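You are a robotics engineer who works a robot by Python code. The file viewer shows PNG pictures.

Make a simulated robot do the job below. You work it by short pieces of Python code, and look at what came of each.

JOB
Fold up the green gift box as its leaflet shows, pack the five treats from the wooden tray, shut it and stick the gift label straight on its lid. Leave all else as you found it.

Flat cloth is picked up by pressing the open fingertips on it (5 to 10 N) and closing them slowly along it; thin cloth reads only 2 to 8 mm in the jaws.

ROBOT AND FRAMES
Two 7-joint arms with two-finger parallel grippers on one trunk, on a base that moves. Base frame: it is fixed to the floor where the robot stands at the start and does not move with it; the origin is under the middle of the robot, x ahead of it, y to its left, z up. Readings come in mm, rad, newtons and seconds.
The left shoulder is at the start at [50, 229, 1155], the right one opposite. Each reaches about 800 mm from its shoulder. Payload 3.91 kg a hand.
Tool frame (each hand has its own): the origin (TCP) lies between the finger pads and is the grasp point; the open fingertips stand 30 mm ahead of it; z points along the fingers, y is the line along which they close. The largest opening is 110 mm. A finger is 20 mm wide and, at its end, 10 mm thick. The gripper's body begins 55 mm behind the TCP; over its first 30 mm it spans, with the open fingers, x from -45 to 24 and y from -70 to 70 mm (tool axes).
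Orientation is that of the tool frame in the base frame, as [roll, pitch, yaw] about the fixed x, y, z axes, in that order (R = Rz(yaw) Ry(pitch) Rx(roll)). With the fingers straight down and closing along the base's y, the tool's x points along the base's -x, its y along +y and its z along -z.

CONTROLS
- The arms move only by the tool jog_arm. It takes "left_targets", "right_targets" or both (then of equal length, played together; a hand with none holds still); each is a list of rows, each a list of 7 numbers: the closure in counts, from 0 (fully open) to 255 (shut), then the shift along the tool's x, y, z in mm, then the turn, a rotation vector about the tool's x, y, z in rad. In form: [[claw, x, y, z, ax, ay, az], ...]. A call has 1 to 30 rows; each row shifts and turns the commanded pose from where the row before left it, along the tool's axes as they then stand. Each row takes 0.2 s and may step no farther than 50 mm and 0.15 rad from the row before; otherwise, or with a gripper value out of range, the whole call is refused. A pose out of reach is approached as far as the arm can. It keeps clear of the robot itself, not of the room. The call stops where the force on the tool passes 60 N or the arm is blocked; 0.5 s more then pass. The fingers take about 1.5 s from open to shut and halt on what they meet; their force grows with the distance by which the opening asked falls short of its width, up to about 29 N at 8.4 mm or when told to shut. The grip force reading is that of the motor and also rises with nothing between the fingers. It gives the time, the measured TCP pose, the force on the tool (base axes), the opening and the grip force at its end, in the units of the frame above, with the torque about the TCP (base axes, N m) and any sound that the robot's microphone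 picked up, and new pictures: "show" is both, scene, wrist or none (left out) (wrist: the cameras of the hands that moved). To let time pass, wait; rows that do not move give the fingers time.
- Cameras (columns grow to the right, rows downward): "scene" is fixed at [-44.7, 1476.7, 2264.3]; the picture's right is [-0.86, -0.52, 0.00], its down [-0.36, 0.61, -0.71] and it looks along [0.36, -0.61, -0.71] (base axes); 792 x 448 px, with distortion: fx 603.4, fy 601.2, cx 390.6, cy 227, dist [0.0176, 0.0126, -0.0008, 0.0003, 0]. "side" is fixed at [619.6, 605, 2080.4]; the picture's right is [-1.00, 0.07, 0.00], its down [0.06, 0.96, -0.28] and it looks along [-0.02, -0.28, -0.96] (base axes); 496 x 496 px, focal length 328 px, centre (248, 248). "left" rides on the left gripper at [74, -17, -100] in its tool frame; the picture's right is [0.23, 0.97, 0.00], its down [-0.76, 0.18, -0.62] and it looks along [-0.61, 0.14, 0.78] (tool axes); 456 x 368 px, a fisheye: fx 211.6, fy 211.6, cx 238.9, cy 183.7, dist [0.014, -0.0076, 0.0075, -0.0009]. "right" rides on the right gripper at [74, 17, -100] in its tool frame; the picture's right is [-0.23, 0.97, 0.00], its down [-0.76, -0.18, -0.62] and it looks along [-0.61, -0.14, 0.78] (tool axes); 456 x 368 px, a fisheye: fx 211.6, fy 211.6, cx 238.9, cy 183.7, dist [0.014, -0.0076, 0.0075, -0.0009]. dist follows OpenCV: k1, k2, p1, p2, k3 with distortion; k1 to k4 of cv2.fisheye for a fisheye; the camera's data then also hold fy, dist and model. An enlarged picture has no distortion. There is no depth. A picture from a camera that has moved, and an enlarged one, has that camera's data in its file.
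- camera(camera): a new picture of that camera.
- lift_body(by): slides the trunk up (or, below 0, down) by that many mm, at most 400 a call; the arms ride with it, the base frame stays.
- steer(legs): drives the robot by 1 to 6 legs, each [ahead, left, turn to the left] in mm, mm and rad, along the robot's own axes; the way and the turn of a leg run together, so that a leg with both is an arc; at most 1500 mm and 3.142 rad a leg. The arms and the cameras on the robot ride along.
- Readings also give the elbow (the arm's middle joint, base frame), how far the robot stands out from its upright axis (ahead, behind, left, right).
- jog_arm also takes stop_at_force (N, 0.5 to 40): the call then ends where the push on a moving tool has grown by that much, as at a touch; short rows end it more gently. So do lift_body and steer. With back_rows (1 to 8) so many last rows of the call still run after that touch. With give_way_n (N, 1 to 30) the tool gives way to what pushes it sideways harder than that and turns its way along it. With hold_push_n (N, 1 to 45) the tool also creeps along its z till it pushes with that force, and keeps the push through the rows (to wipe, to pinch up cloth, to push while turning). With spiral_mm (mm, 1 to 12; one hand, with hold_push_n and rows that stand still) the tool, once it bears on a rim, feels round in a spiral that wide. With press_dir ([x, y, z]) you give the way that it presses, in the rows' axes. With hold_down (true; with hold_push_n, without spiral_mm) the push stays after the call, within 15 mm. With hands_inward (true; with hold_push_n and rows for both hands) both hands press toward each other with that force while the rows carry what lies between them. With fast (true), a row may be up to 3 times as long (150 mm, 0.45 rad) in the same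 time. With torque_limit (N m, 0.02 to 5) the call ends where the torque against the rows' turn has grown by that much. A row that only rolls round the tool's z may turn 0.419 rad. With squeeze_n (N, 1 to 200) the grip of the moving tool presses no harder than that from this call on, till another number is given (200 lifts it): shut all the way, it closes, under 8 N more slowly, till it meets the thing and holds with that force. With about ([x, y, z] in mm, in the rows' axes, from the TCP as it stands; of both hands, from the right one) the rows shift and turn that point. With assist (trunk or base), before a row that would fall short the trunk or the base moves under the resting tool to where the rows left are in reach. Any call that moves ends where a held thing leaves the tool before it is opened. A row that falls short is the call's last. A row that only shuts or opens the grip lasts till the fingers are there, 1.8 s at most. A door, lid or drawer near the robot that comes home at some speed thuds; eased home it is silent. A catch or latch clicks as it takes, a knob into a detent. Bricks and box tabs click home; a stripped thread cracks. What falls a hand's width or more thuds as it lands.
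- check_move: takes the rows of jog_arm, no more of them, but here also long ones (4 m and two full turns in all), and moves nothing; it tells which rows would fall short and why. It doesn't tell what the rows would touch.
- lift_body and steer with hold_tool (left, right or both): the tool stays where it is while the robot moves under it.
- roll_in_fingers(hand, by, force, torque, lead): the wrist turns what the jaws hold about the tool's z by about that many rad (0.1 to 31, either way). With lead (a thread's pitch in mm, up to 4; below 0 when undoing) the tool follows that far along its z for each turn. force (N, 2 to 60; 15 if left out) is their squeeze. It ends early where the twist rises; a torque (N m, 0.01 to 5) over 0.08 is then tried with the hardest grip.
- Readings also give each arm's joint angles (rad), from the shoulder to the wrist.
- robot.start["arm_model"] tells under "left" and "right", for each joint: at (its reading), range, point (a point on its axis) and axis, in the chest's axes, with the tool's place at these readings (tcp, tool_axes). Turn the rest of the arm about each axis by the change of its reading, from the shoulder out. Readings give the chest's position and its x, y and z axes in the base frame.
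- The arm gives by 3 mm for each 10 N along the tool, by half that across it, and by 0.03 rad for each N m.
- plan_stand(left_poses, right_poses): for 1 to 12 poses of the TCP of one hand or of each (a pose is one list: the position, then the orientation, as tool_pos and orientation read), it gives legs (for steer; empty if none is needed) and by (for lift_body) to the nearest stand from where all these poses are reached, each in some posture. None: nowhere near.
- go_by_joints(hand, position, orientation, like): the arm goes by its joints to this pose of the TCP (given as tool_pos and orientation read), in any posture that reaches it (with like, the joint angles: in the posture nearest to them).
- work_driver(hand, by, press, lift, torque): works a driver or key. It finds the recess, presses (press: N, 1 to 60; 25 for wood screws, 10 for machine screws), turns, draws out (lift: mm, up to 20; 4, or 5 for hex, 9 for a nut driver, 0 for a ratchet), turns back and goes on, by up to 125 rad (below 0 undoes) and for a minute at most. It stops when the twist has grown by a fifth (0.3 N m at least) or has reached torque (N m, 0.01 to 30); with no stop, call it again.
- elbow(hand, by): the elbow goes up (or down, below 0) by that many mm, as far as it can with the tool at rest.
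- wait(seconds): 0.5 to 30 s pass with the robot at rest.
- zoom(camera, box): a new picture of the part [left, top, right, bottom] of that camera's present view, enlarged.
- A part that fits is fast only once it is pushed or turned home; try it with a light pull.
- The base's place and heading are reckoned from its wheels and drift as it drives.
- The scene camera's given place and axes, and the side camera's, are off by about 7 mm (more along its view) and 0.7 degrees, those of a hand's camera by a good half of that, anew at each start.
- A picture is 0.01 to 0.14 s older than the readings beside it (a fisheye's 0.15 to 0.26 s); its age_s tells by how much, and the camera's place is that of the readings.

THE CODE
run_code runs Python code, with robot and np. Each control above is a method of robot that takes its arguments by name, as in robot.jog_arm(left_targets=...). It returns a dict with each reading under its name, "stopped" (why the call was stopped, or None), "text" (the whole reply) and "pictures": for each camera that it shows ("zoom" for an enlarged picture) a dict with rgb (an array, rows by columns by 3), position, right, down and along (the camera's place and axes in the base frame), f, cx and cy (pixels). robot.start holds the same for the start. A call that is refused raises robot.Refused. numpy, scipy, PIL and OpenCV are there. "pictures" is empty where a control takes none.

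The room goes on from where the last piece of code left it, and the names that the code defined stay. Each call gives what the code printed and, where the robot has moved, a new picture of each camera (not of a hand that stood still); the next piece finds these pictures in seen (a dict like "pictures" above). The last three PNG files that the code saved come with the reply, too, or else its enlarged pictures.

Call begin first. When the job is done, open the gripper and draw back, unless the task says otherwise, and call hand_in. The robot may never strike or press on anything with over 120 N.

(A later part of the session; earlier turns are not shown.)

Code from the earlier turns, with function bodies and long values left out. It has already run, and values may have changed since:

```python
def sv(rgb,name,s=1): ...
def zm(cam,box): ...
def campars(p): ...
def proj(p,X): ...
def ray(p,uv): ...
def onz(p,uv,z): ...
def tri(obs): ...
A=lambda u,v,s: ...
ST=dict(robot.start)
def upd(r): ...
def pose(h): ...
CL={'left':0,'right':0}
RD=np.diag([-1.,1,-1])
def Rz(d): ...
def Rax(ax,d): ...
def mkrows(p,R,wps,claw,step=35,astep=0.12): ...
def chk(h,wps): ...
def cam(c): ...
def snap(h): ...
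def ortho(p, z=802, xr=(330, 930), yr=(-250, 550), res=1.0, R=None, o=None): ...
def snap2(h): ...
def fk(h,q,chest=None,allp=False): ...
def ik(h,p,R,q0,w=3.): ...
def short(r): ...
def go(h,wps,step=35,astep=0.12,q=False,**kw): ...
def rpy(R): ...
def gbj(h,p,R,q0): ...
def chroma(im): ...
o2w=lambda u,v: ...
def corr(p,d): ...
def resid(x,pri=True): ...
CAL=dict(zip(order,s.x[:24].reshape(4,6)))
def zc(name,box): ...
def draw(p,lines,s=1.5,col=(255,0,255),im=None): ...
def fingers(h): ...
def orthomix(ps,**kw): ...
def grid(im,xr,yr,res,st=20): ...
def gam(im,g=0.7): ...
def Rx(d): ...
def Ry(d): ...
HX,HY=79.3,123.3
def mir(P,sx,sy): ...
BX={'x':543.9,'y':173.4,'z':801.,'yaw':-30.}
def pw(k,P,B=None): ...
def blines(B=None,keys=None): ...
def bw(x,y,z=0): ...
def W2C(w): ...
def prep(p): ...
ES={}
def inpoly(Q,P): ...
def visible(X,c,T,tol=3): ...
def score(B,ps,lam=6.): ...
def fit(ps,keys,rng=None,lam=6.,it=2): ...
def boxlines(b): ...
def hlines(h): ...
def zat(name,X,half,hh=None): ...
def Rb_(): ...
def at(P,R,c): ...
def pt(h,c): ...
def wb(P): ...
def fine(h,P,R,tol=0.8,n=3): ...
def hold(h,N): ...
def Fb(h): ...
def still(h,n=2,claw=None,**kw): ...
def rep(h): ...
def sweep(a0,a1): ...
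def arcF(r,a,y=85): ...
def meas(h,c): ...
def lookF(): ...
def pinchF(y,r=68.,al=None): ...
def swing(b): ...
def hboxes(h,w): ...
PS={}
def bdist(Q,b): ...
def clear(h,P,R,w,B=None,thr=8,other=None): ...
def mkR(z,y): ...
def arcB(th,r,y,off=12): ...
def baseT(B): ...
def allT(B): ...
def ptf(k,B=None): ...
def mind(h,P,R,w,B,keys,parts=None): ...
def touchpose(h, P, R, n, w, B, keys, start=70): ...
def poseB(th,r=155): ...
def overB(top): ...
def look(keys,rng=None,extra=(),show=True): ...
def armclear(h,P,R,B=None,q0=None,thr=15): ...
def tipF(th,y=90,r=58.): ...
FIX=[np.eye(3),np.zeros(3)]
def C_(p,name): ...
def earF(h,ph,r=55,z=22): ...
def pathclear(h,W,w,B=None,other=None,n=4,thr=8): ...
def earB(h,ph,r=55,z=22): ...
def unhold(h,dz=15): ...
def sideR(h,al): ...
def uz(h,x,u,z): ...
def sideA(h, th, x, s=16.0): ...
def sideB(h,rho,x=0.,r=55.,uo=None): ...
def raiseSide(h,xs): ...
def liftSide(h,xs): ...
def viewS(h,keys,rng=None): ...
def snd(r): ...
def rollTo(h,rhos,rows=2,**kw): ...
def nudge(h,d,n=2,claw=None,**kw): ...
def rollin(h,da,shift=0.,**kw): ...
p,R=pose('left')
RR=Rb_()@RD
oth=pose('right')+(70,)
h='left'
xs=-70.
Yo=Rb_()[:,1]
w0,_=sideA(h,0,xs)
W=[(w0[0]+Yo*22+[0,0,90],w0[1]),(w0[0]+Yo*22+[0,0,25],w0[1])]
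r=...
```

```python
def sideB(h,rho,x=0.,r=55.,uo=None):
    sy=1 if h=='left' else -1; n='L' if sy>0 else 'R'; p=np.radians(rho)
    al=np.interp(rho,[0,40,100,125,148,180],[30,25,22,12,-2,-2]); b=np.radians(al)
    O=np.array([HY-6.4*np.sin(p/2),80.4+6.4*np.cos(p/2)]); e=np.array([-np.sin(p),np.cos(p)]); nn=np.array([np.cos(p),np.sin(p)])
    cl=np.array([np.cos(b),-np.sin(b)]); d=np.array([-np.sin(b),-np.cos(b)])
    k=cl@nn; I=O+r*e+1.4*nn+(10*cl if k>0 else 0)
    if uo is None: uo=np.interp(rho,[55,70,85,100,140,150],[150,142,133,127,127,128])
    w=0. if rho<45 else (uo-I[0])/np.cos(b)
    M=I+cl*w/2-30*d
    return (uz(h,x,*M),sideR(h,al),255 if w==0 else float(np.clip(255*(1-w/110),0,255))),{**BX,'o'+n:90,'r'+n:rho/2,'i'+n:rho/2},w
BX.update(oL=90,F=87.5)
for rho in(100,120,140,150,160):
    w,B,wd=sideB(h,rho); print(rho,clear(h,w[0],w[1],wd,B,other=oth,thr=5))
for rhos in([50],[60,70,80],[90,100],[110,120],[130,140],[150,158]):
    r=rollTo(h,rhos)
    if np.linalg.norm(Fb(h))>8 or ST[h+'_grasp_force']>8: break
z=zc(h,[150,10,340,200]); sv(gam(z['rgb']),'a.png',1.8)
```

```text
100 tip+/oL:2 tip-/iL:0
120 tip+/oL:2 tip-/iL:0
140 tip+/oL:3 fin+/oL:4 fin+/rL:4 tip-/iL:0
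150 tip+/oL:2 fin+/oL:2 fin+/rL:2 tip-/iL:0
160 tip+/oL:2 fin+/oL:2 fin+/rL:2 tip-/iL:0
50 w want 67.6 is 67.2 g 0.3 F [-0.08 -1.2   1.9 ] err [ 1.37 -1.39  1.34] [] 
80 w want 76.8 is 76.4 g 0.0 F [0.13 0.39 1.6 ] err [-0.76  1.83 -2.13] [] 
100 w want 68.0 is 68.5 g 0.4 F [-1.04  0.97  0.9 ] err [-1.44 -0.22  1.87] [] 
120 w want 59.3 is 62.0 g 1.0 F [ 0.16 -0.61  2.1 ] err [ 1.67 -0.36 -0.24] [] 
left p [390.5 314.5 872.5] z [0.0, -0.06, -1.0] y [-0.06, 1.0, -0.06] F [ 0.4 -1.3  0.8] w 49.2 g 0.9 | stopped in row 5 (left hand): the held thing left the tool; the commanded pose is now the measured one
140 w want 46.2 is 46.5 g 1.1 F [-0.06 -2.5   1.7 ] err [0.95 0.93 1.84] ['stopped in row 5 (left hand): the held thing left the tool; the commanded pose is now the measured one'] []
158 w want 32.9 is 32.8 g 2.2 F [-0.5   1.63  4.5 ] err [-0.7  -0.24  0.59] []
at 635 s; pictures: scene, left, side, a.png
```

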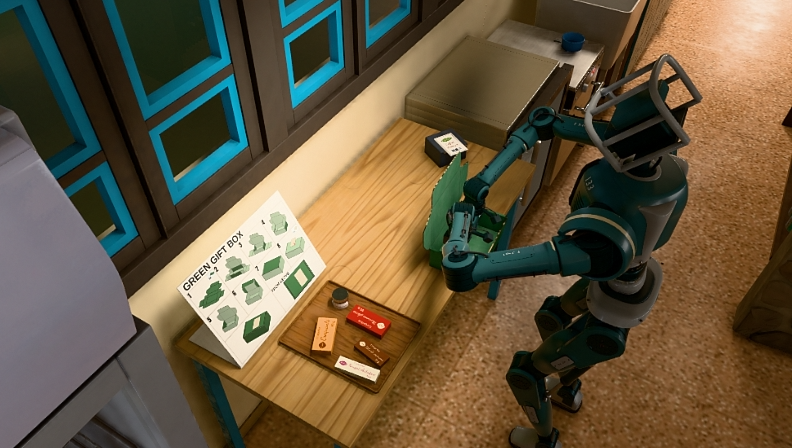

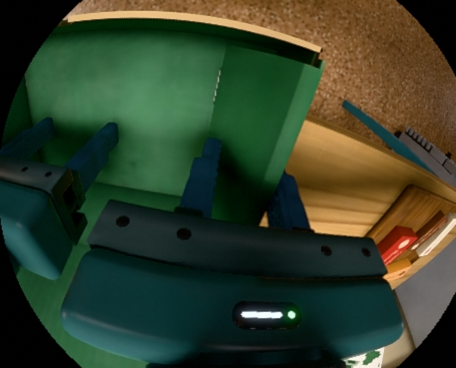

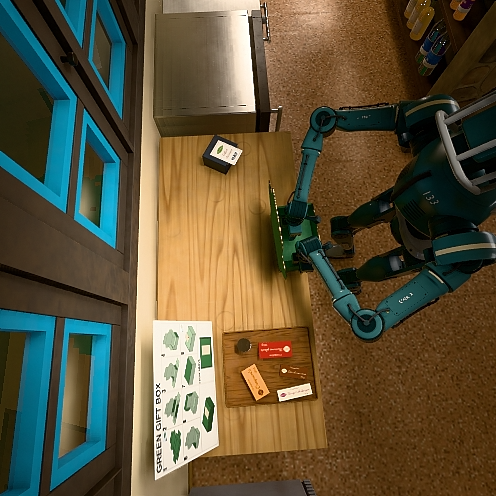

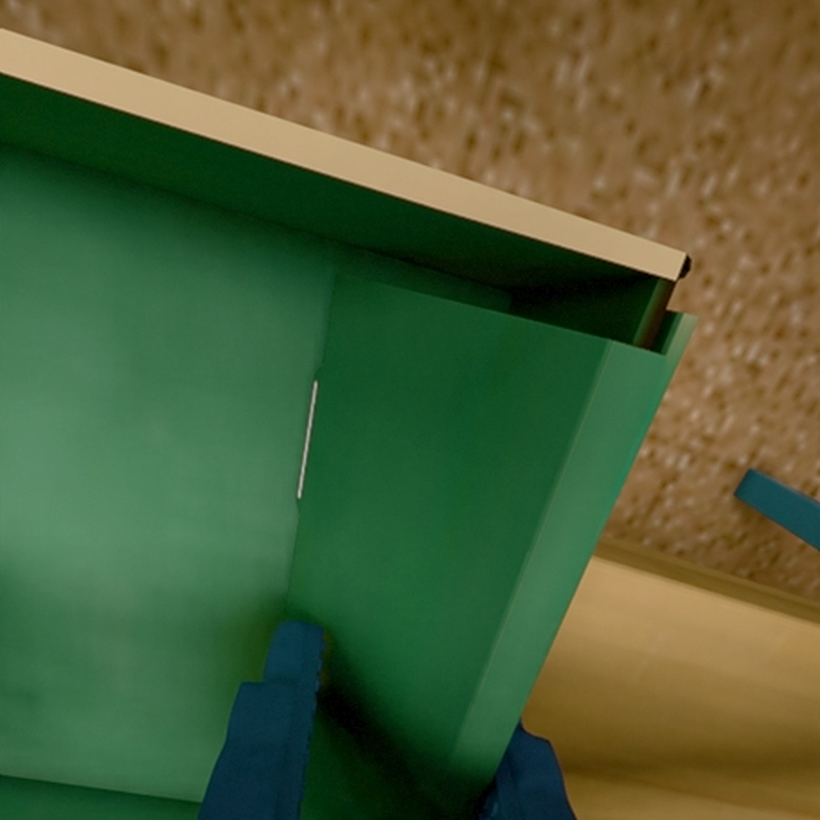

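```python
def step_close(h,wt,da,dz=0.):
    sy=1 if h=='left' else -1; p,R=pose(h); w=ST[h+'_width']; O=pt(h,(0,sy*w/2,30)); Q=Rax(Rb_()[:,0],-sy*da)
    F=Fb(h); sh=np.clip((w-wt)/2*0.8+sy*F[1]*0.15,-1,3.5)
    P=O+Q@(p-O)+Rb_()[:,1]*sy*sh+[0,0,dz+np.clip(F[2]*0.15,-0.5,1)]; c=255*(1-(wt-4)/110)
    r=go(h,[(P,Q@R,c)]*5,step=4,astep=0.025,q=True,squeeze_n=16)
    print('want',wt,'tilt',round(np.degrees(np.arcsin(-sy*(Rb_().T@pose(h)[1][:,2])[1])),1),wb(pose(h)[0]),'w',ST[h+'_width'],'g',ST[h+'_grasp_force'],'F',Fb(h),snd(r))
step_close(h,28,1.5); step_close(h,22,2.); step_close(h,17,2.)
z=zc(h,[150,10,340,200]); sv(gam(z['rgb']),'a.png',1.8)
```

```text
want 28 tilt -0.6 [  0.15 114.22  61.9 ] w 25.0 g 4.6 F [0.44 2.18 1.4 ] []
want 22 tilt 1.4 [  0.42 117.01  63.  ] w 22.6 g 15.5 F [1.31 3.32 1.6 ] []
want 17 tilt 3.1 [  0.41 118.32  63.4 ] w 22.1 g 13.7 F [ 2.06 -2.33  0.5 ] []
at 639 s; pictures: scene, left, side, a.png
```

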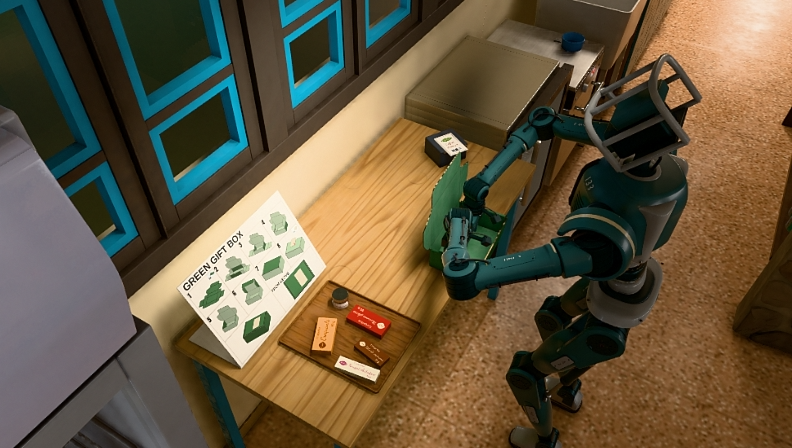

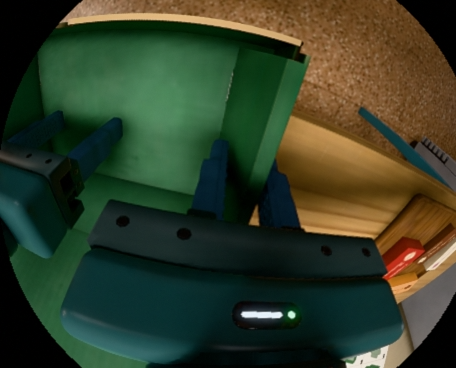

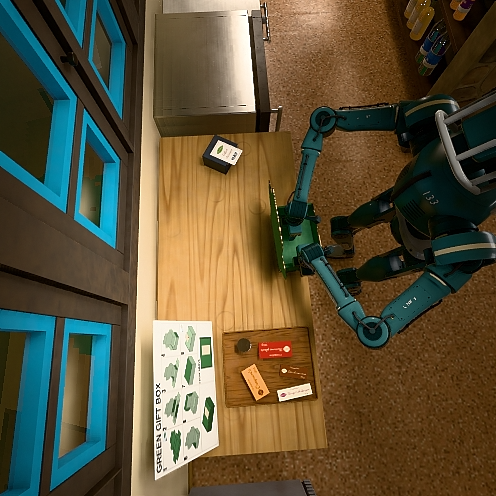

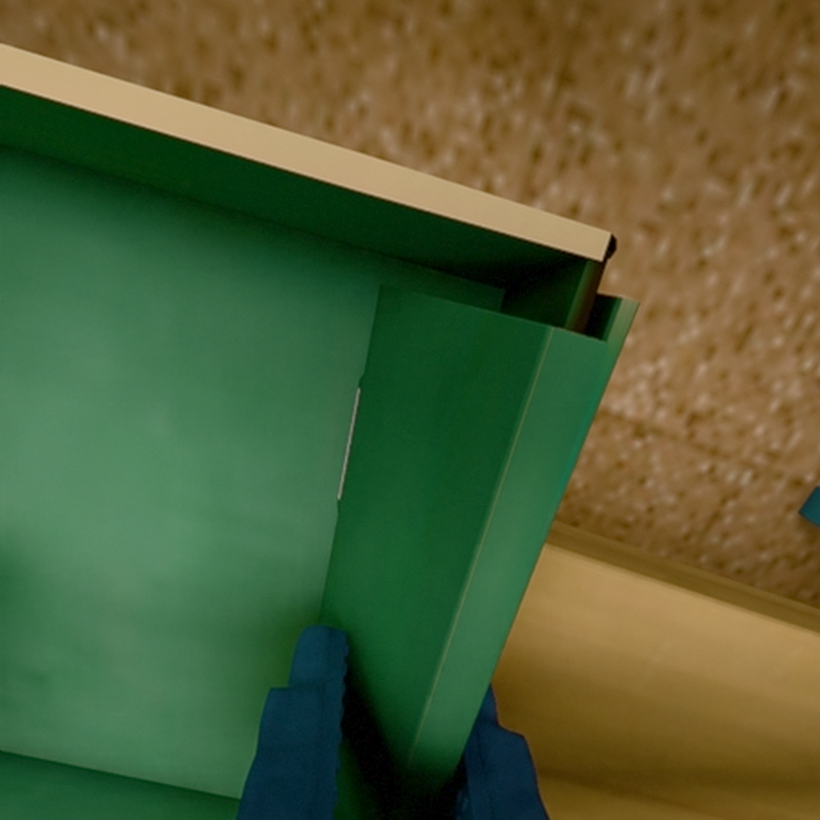

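```python
CL[h]=255
for i in range(3):
    rollin(h,2.5,shift=0,squeeze_n=18)
    if ST[h+'_width']<19: break
z=zc(h,[150,10,340,200]); sv(gam(z['rgb']),'a.png',1.8)
```

```text
roll 5.8 [  0.13 121.84  64.3 ] w 19.1 g 17.1 F [-0.98  1.97 -0.1 ] []
roll 8.1 [ -0.   122.95  63.7 ] w 16.6 g 15.9 F [0.97 2.64 0.9 ] []
at 641 s; pictures: scene, left, side, a.png
```

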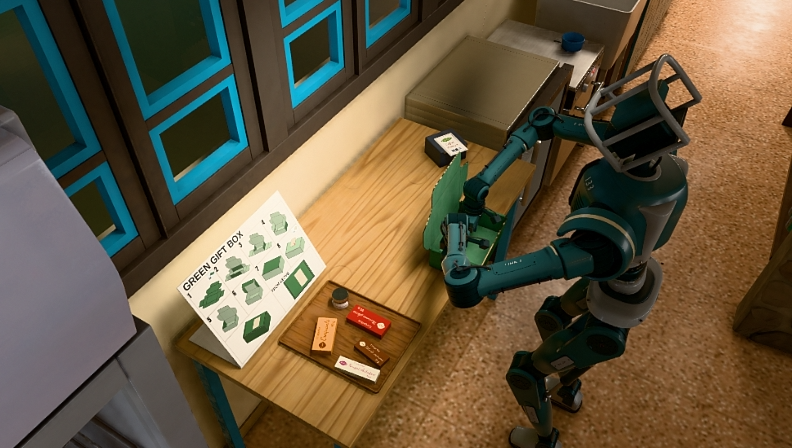

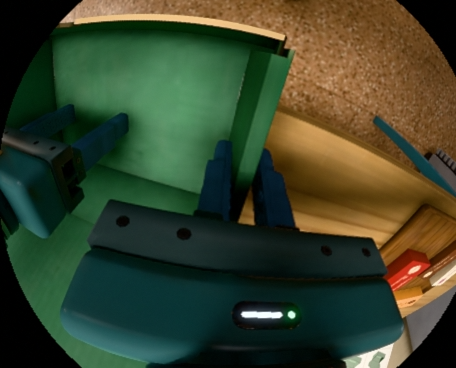

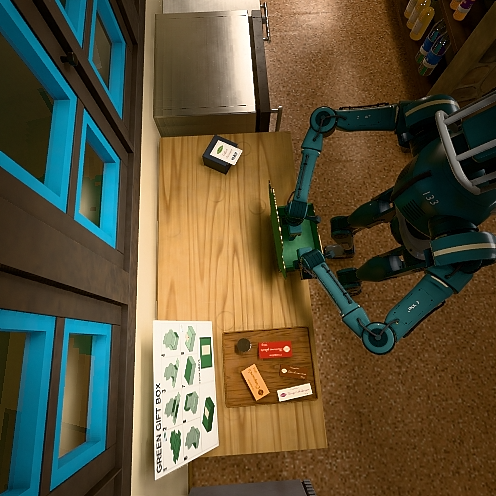

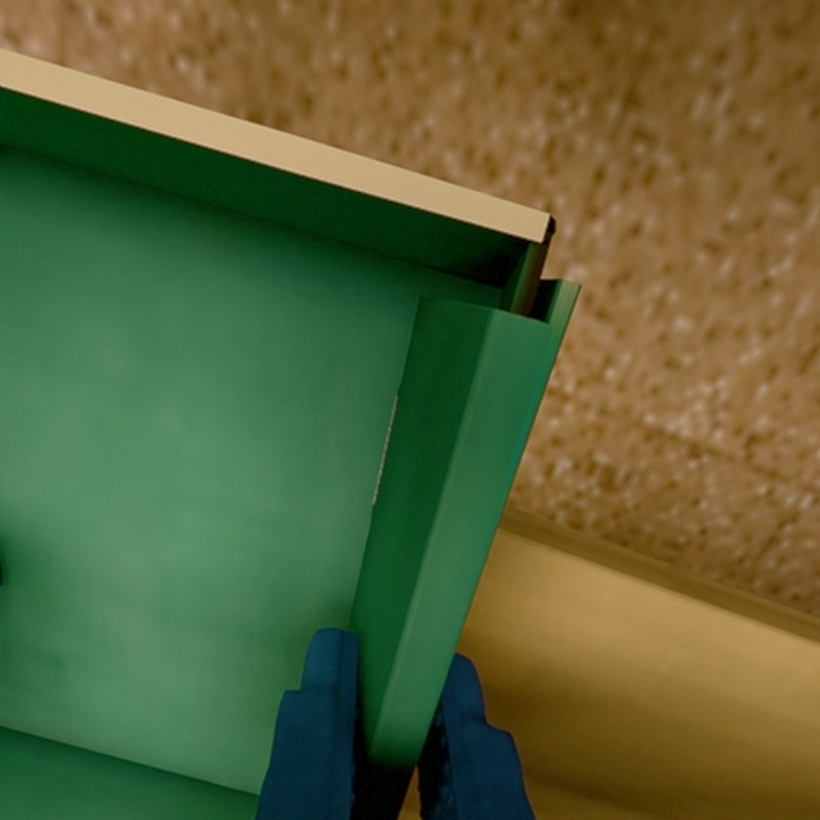

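```python
for i in range(3):
    F=Fb(h); rollin(h,-2.9,shift=float(np.clip(0.8+F[1]*0.15,-1,2)),squeeze_n=200)
z=zc(h,[150,10,340,200]); sv(gam(z['rgb']),'a.png',1.8)
sv(gam(zat('right',bw(-40,115,5),30)['rgb']),'b.png',1.5)
```

```text
roll 5.9 [  1.78 122.54  65.  ] w 16.0 g 28.9 F [0.74 2.26 2.6 ] []
roll 3.1 [ -0.01 121.15  65.4 ] w 16.0 g 28.8 F [0.8  1.55 2.8 ] []
roll 0.8 [  1.77 119.23  65.7 ] w 15.9 g 28.7 F [ 0.7  -0.04  5.3 ] []
at 645 s; pictures: scene, left, side, a.png, b.png
```

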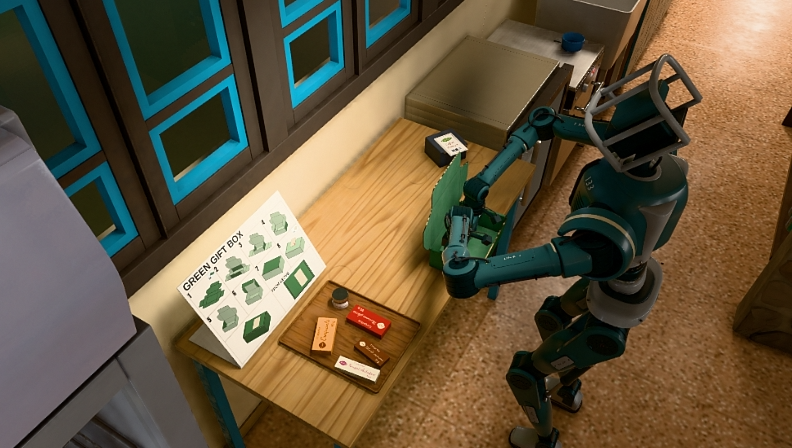

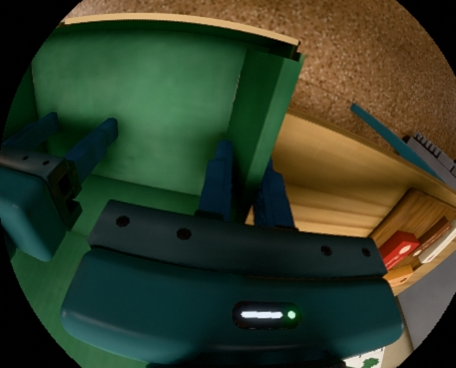

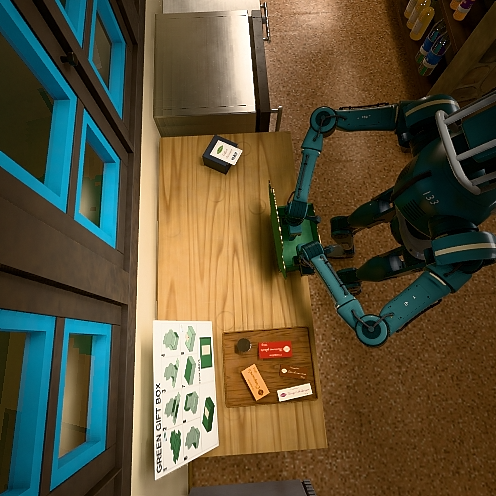

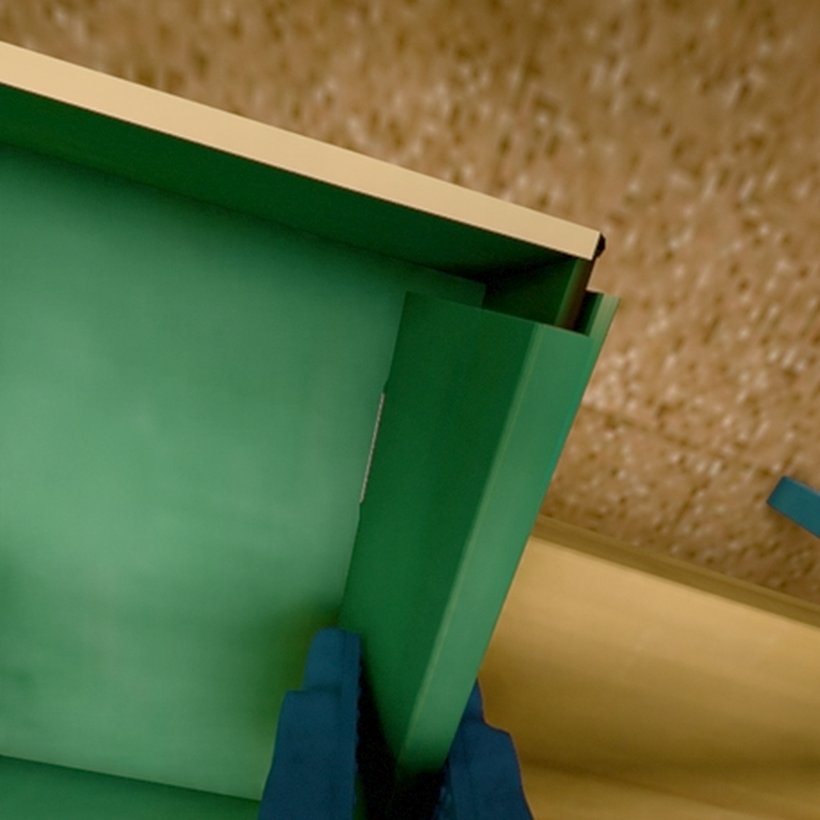

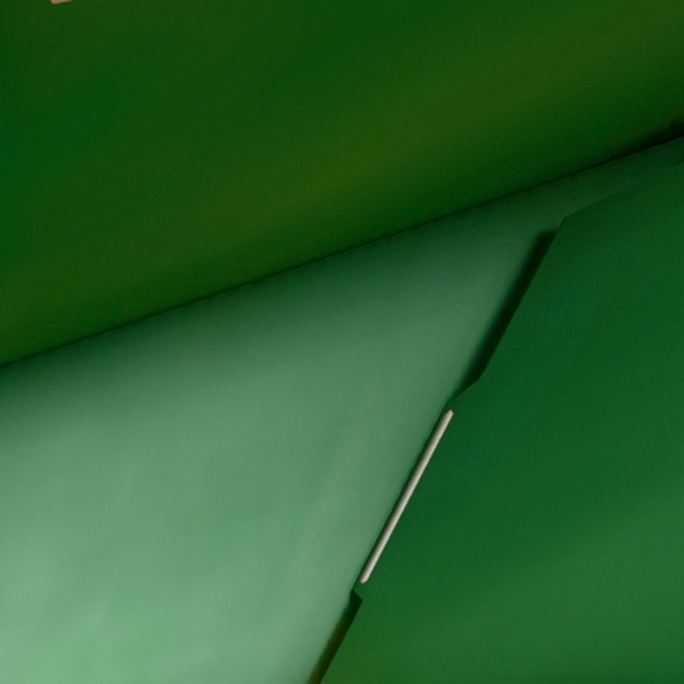

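```python
for da in(2,2,-2,-2.5,2,-2.5):
    F=Fb(h); rollin(h,da,shift=float(np.clip(F[1]*0.2,-1,2)))
    if ST[h+'_width']<9.6: break
z=zc(h,[150,10,340,200]); sv(gam(z['rgb']),'a.png',1.8)
sv(gam(zat('right',bw(-40,115,5),30)['rgb']),'b.png',1.5)
```

```text
roll 1.8 [ -0.91 121.31  65.3 ] w 12.6 g 28.5 F [1.01 0.14 3.8 ] []
roll 3.0 [ -0.46 123.68  65.7 ] w 10.4 g 22.3 F [ 1.6 -0.   4.2] []
roll 1.5 [  0.87 124.    65.3 ] w 10.4 g 21.3 F [-0.08  3.41  7.6 ] []
roll -0.2 [  0.2  121.44  65.7 ] w 10.5 g 21.3 F [2.61 3.24 4.8 ] []
roll 0.4 [ -0.81 122.9   65.7 ] w 8.4 g 28.0 F [ 2.19 -0.24  4.  ] []
at 651 s; pictures: scene, left, side, a.png, b.png
```

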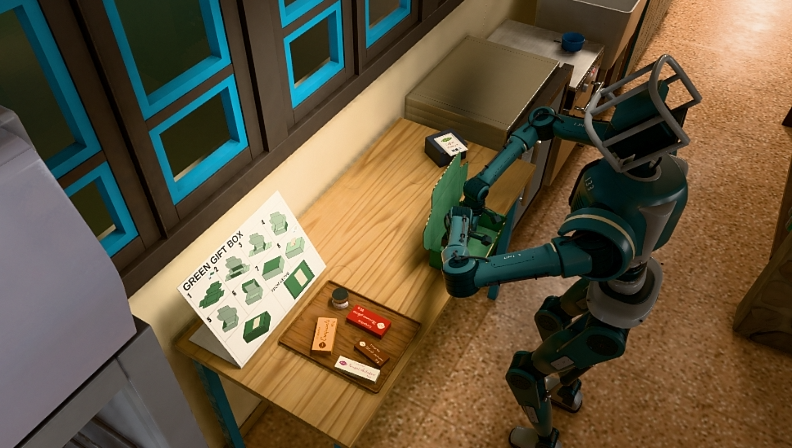

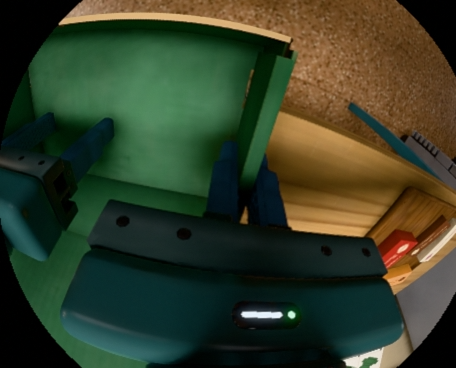

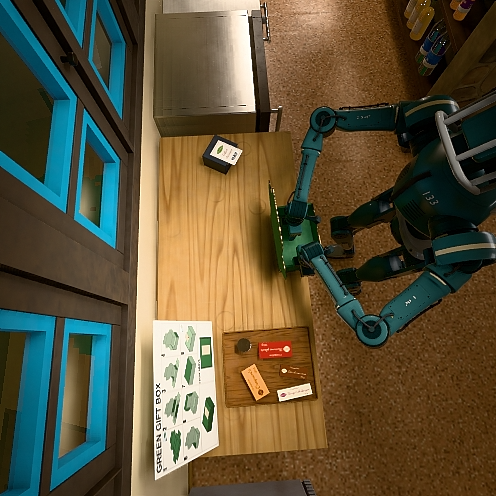

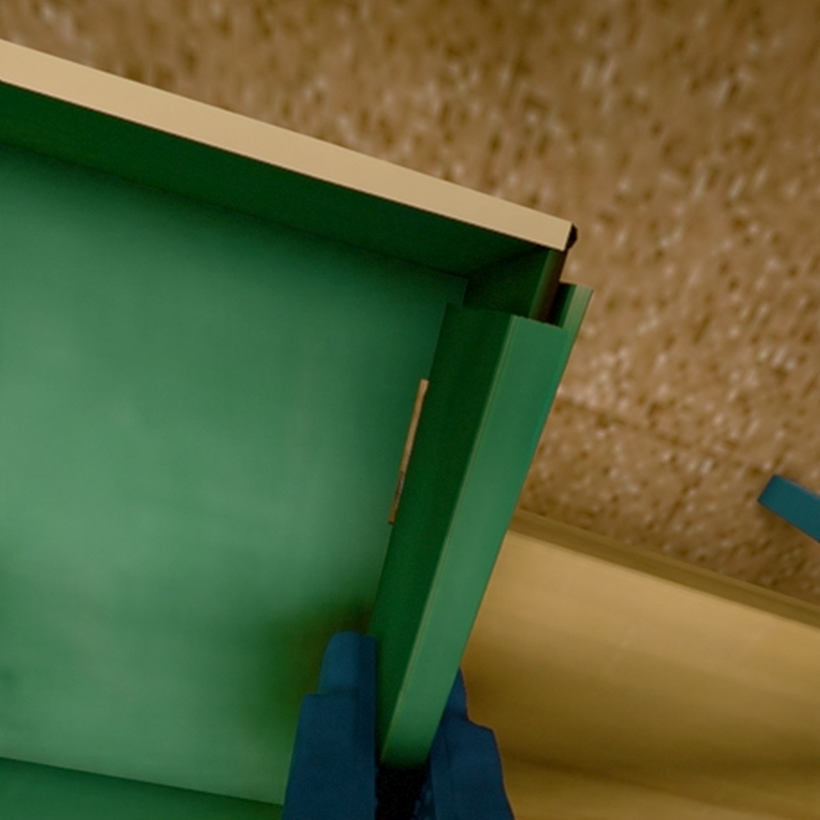

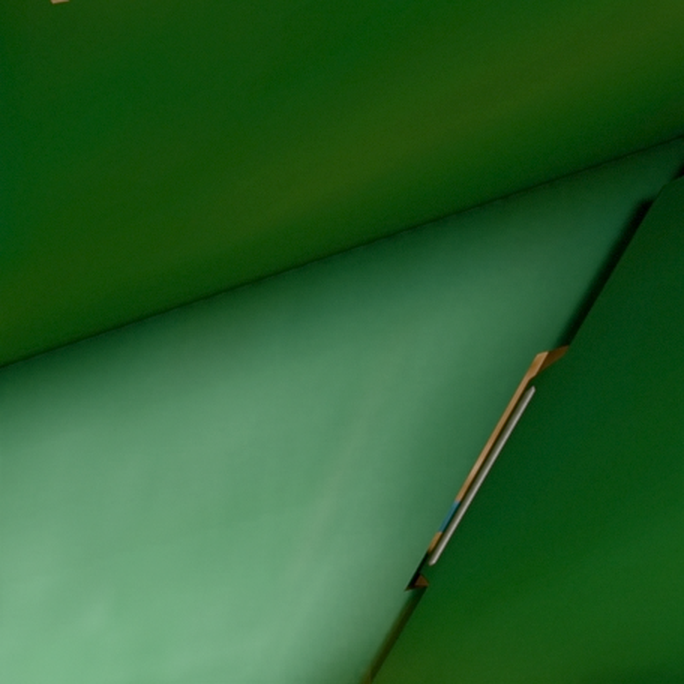

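```python
r=still(h,5,claw=255,squeeze_n=12); print(ST[h+'_width'],ST[h+'_grasp_force'],Fb(h),snd(r)); heard=False
for i in range(5):
    r=nudge(h,[0,0,-3.],3)
    if heard or Fb(h)[2]>28: break
    heard='click' in r['text']
if heard:
    r=still(h,5,claw=W2C(16),squeeze_n=200); print(ST[h+'_width'],Fb(h),snd(r))
    r=still(h,4,claw=W2C(45)); print(ST[h+'_width'],Fb(h),snd(r))
    p,R=pose(h); r=go(h,[(p+[0,0,80],R)],step=15)
BX.update(oL=90,rL=90,iL=90)
z=zc(h,[150,10,340,200]); sv(gam(z['rgb']),'a.png',1.8)
sv(gam(zat('right',bw(-40,115,5),30)['rgb']),'b.png',1.5)
```

```text
9.1 12.5 [ 2.76 -0.68  4.6 ] []
nudge [ -1.57 123.55  65.3 ] w 9.2 g 13.1 F [ 0.67  1.06 10.4 ] []
nudge [  0.33 123.43  64.  ] w 9.1 g 13.3 F [ 0.57  1.17 14.6 ] ['heard: click, click']
nudge [  1.31 124.67  60.6 ] w 9.1 g 11.6 F [-0.96  3.87 14.4 ] []
16.4 [ 0.23  0.49 -0.2 ] []
45.4 [0.92 0.34 0.5 ] []
left p [388.3 333.3 936. ] z [0.0, -0.01, -1.0] y [-0.07, 1.0, -0.01] F [0.7 0.4 0.1] w 45.4 g 0.0 |
at 661 s; pictures: scene, left, side, a.png, b.png
```

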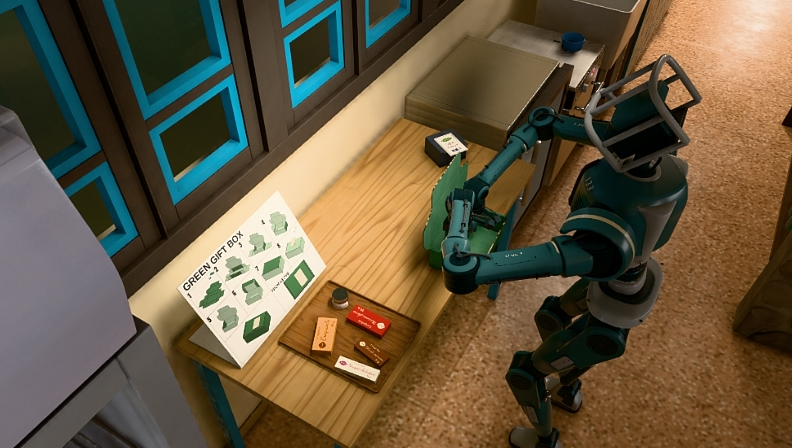

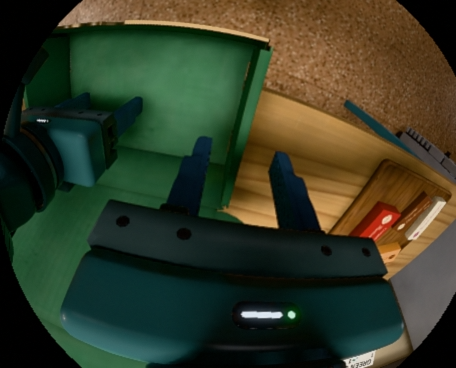

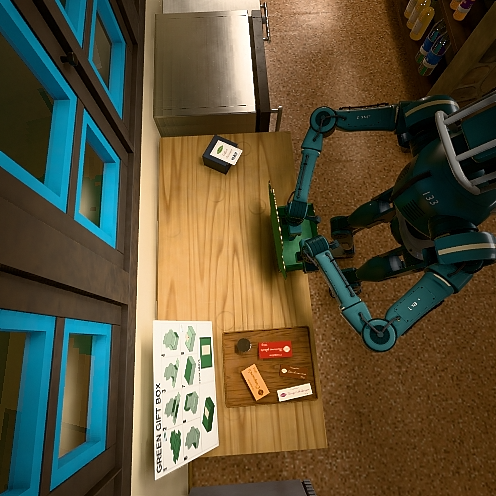

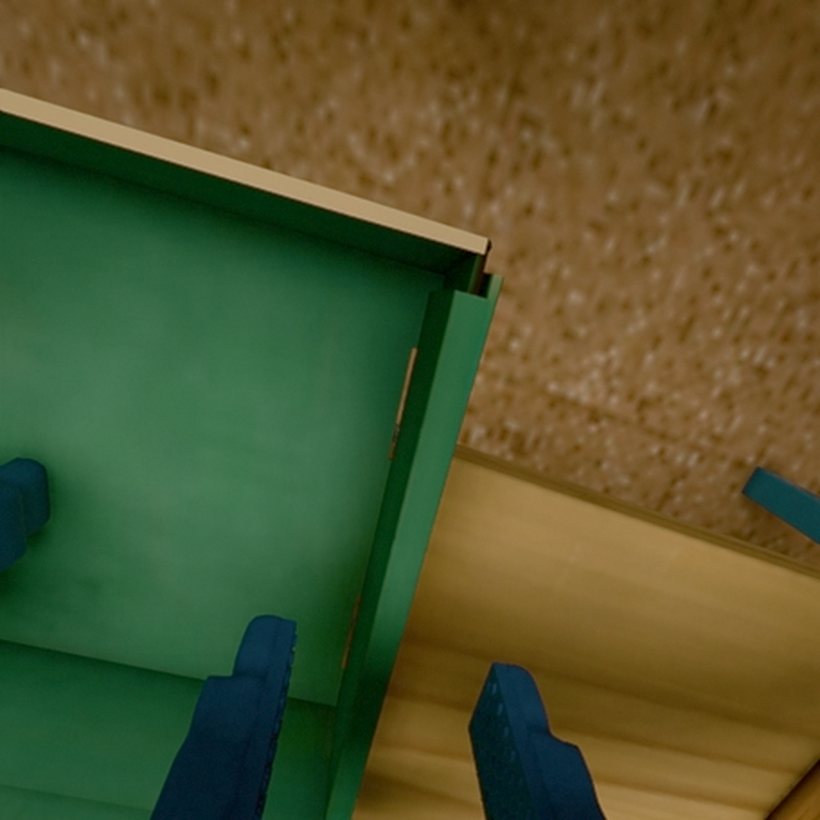

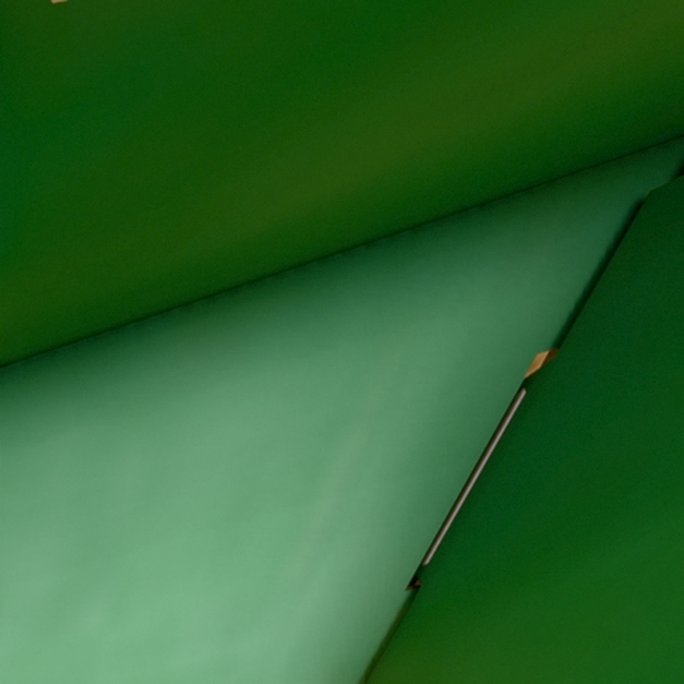

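```python
unhold('right',100); p,R=pose('right'); go('right',[(bw(-20,-250,170),R)])
zl=zc('left',[60,0,340,215]); _=look(['x','y','yaw','F','B'],extra=[zl],show=False)
P,RL=pinchF(40,r=72.)
W=[(bw(-50,110,150),Rb_()@Rz(-45)@RD,W2C(30)),(P-RL[:,2]*55,RL)]
pathclear('left',W,30)
go('left',W); fine('left',*W[-1])
r=go('left',[(P,RL)],step=12,stop_at_force=5); fine('left',P,RL)
still('left',1,255,squeeze_n=15); still('left',3); rep('left')
p,R=pose('left'); c0=bw(0,0); Q=Rz(-BX['yaw']); c1=np.array([490,320,800.])
W=[(c0+[60,20,0]+Q@(p-c0)+[0,0,0.3],Q@R),(c1+Q@(p-c0)+[0,0,0.3],Q@R)]
r=chk('left',W)
if 'every row' in r['text'] and 1.5<ST['left_width']<4:
    go('left',W,step=8); BX.update(x=490,y=320,yaw=0)
    still('left',4,W2C(24),squeeze_n=200); p,R=pose('left'); go('left',[(p-R[:,2]*60,R)],step=15)
_=look(['x','y','yaw','F','B'])
```

```text
right p [392.4 -40.6 971.1] z [0.0, 0.0, -1.0] y [-0.06, 1.0, 0.0] F [ 0.   0.7 -1.4] w 69.3 g 0.0 | 
{'x': 397.0, 'y': 212.5, 'yaw': 3.2, 'F': 87.8, 'B': 86.5}
left p [309.3 247.4 927.1] z [0.04, -0.0, -1.0] y [1.0, 0.05, 0.04] F [ 0.8 -0.6 -0.4] w 30.4 g 0.0 | 
left p [312.3 249.5 872.5] z [0.04, 0.01, -1.0] y [1.0, 0.06, 0.04] F [-0.2 -0.2  0.2] w 30.4 g 0.1 | 
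left p [311.7 247.4 874.3] z [0.04, 0.01, -1.0] y [1.0, 0.06, 0.04] F [ 0.4  0.5 -0.4] w 2.7 g 15.2 | 
every row is in reach
left p [407.2 359.3 873.9] z [0.04, 0.01, -1.0] y [1.0, -0.0, 0.04] F [ 0.  -0.3  2.2] w 2.7 g 15.4 | 
left p [405.2 360.3 932.9] z [0.04, 0.01, -1.0] y [1.0, -0.0, 0.04] F [ 0.   0.1 -0.7] w 24.0 g 0.0 | 
{'x': 492.0, 'y': 317.6, 'yaw': -0.3, 'F': 87.8, 'B': 86.6}
at 684 s; pictures: scene, right, left, side, a.png, b.png
```

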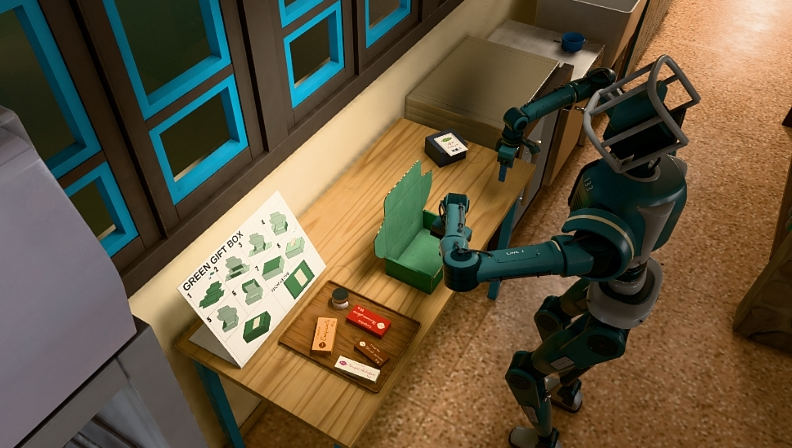

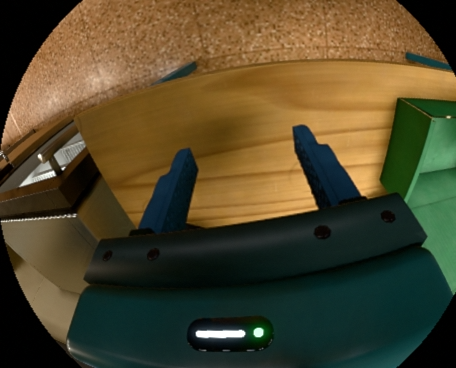

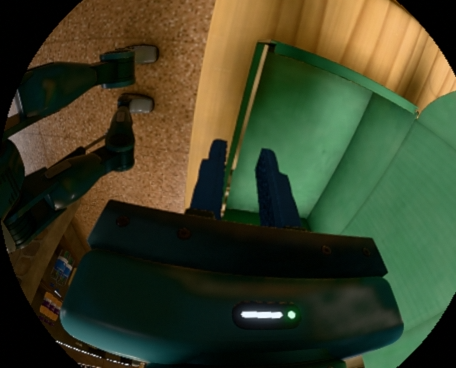

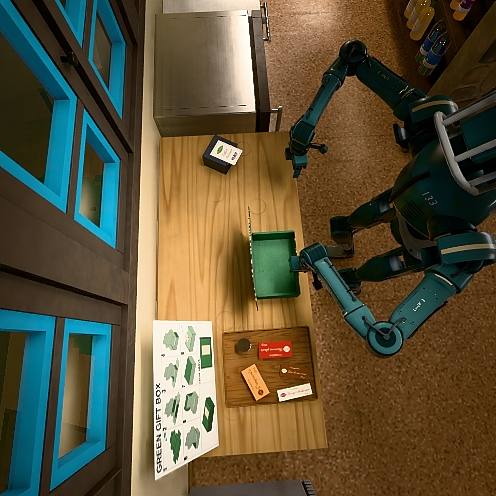

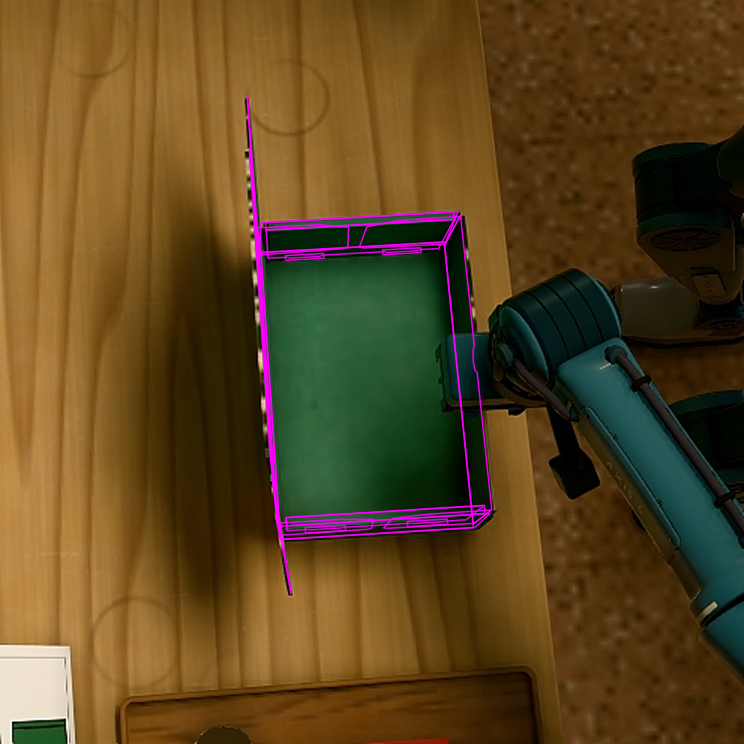

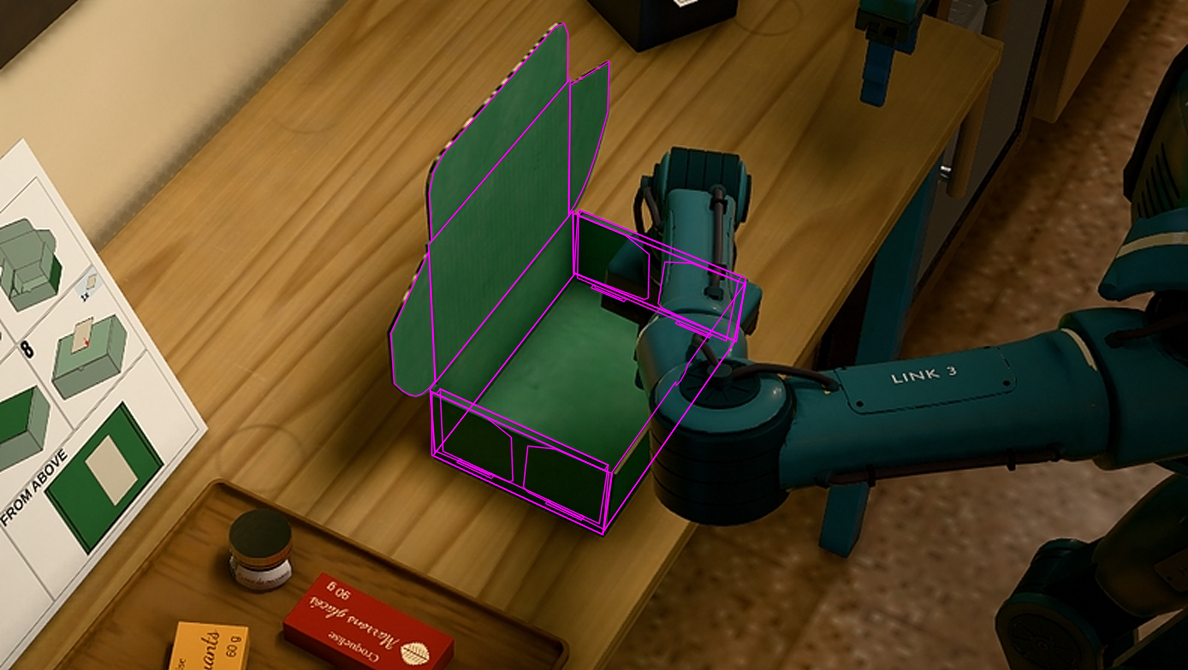

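```python
import inspect
print(BX)
print(FIX, CAL.keys() if hasattr(CAL,'keys') else CAL)
p=cam('scene'); sv(p['rgb'],'a.png',2)
p=cam('side'); sv(p['rgb'],'b.png',2)
```

```text
{'x': 491.9502047004687, 'y': 317.5891407211913, 'z': 801.7, 'yaw': -0.25636796431865516, 'F': 87.7818731477375, 'B': 86.63406410652631, 'lid': 0.9868058181419245, 'tuck': 0.0, 'eFL': 90, 'eBL': 90, 'dL': 5.774861522244461, 'oL': 90, 'rL': 90, 'iL': 90, 'eFR': 90, 'eBR': 90, 'dR': 0.13497649933227818, 'oR': 90, 'rR': 90, 'iR': 90, 'pit': 0}
[array([[1., 0., 0.],
       [0., 1., 0.],
       [0., 0., 1.]]), array([ 1.6, -0.7,  0. ])] dict_keys(['left', 'right', 'scene', 'side'])
at 684 s; pictures: a.png, b.png
```

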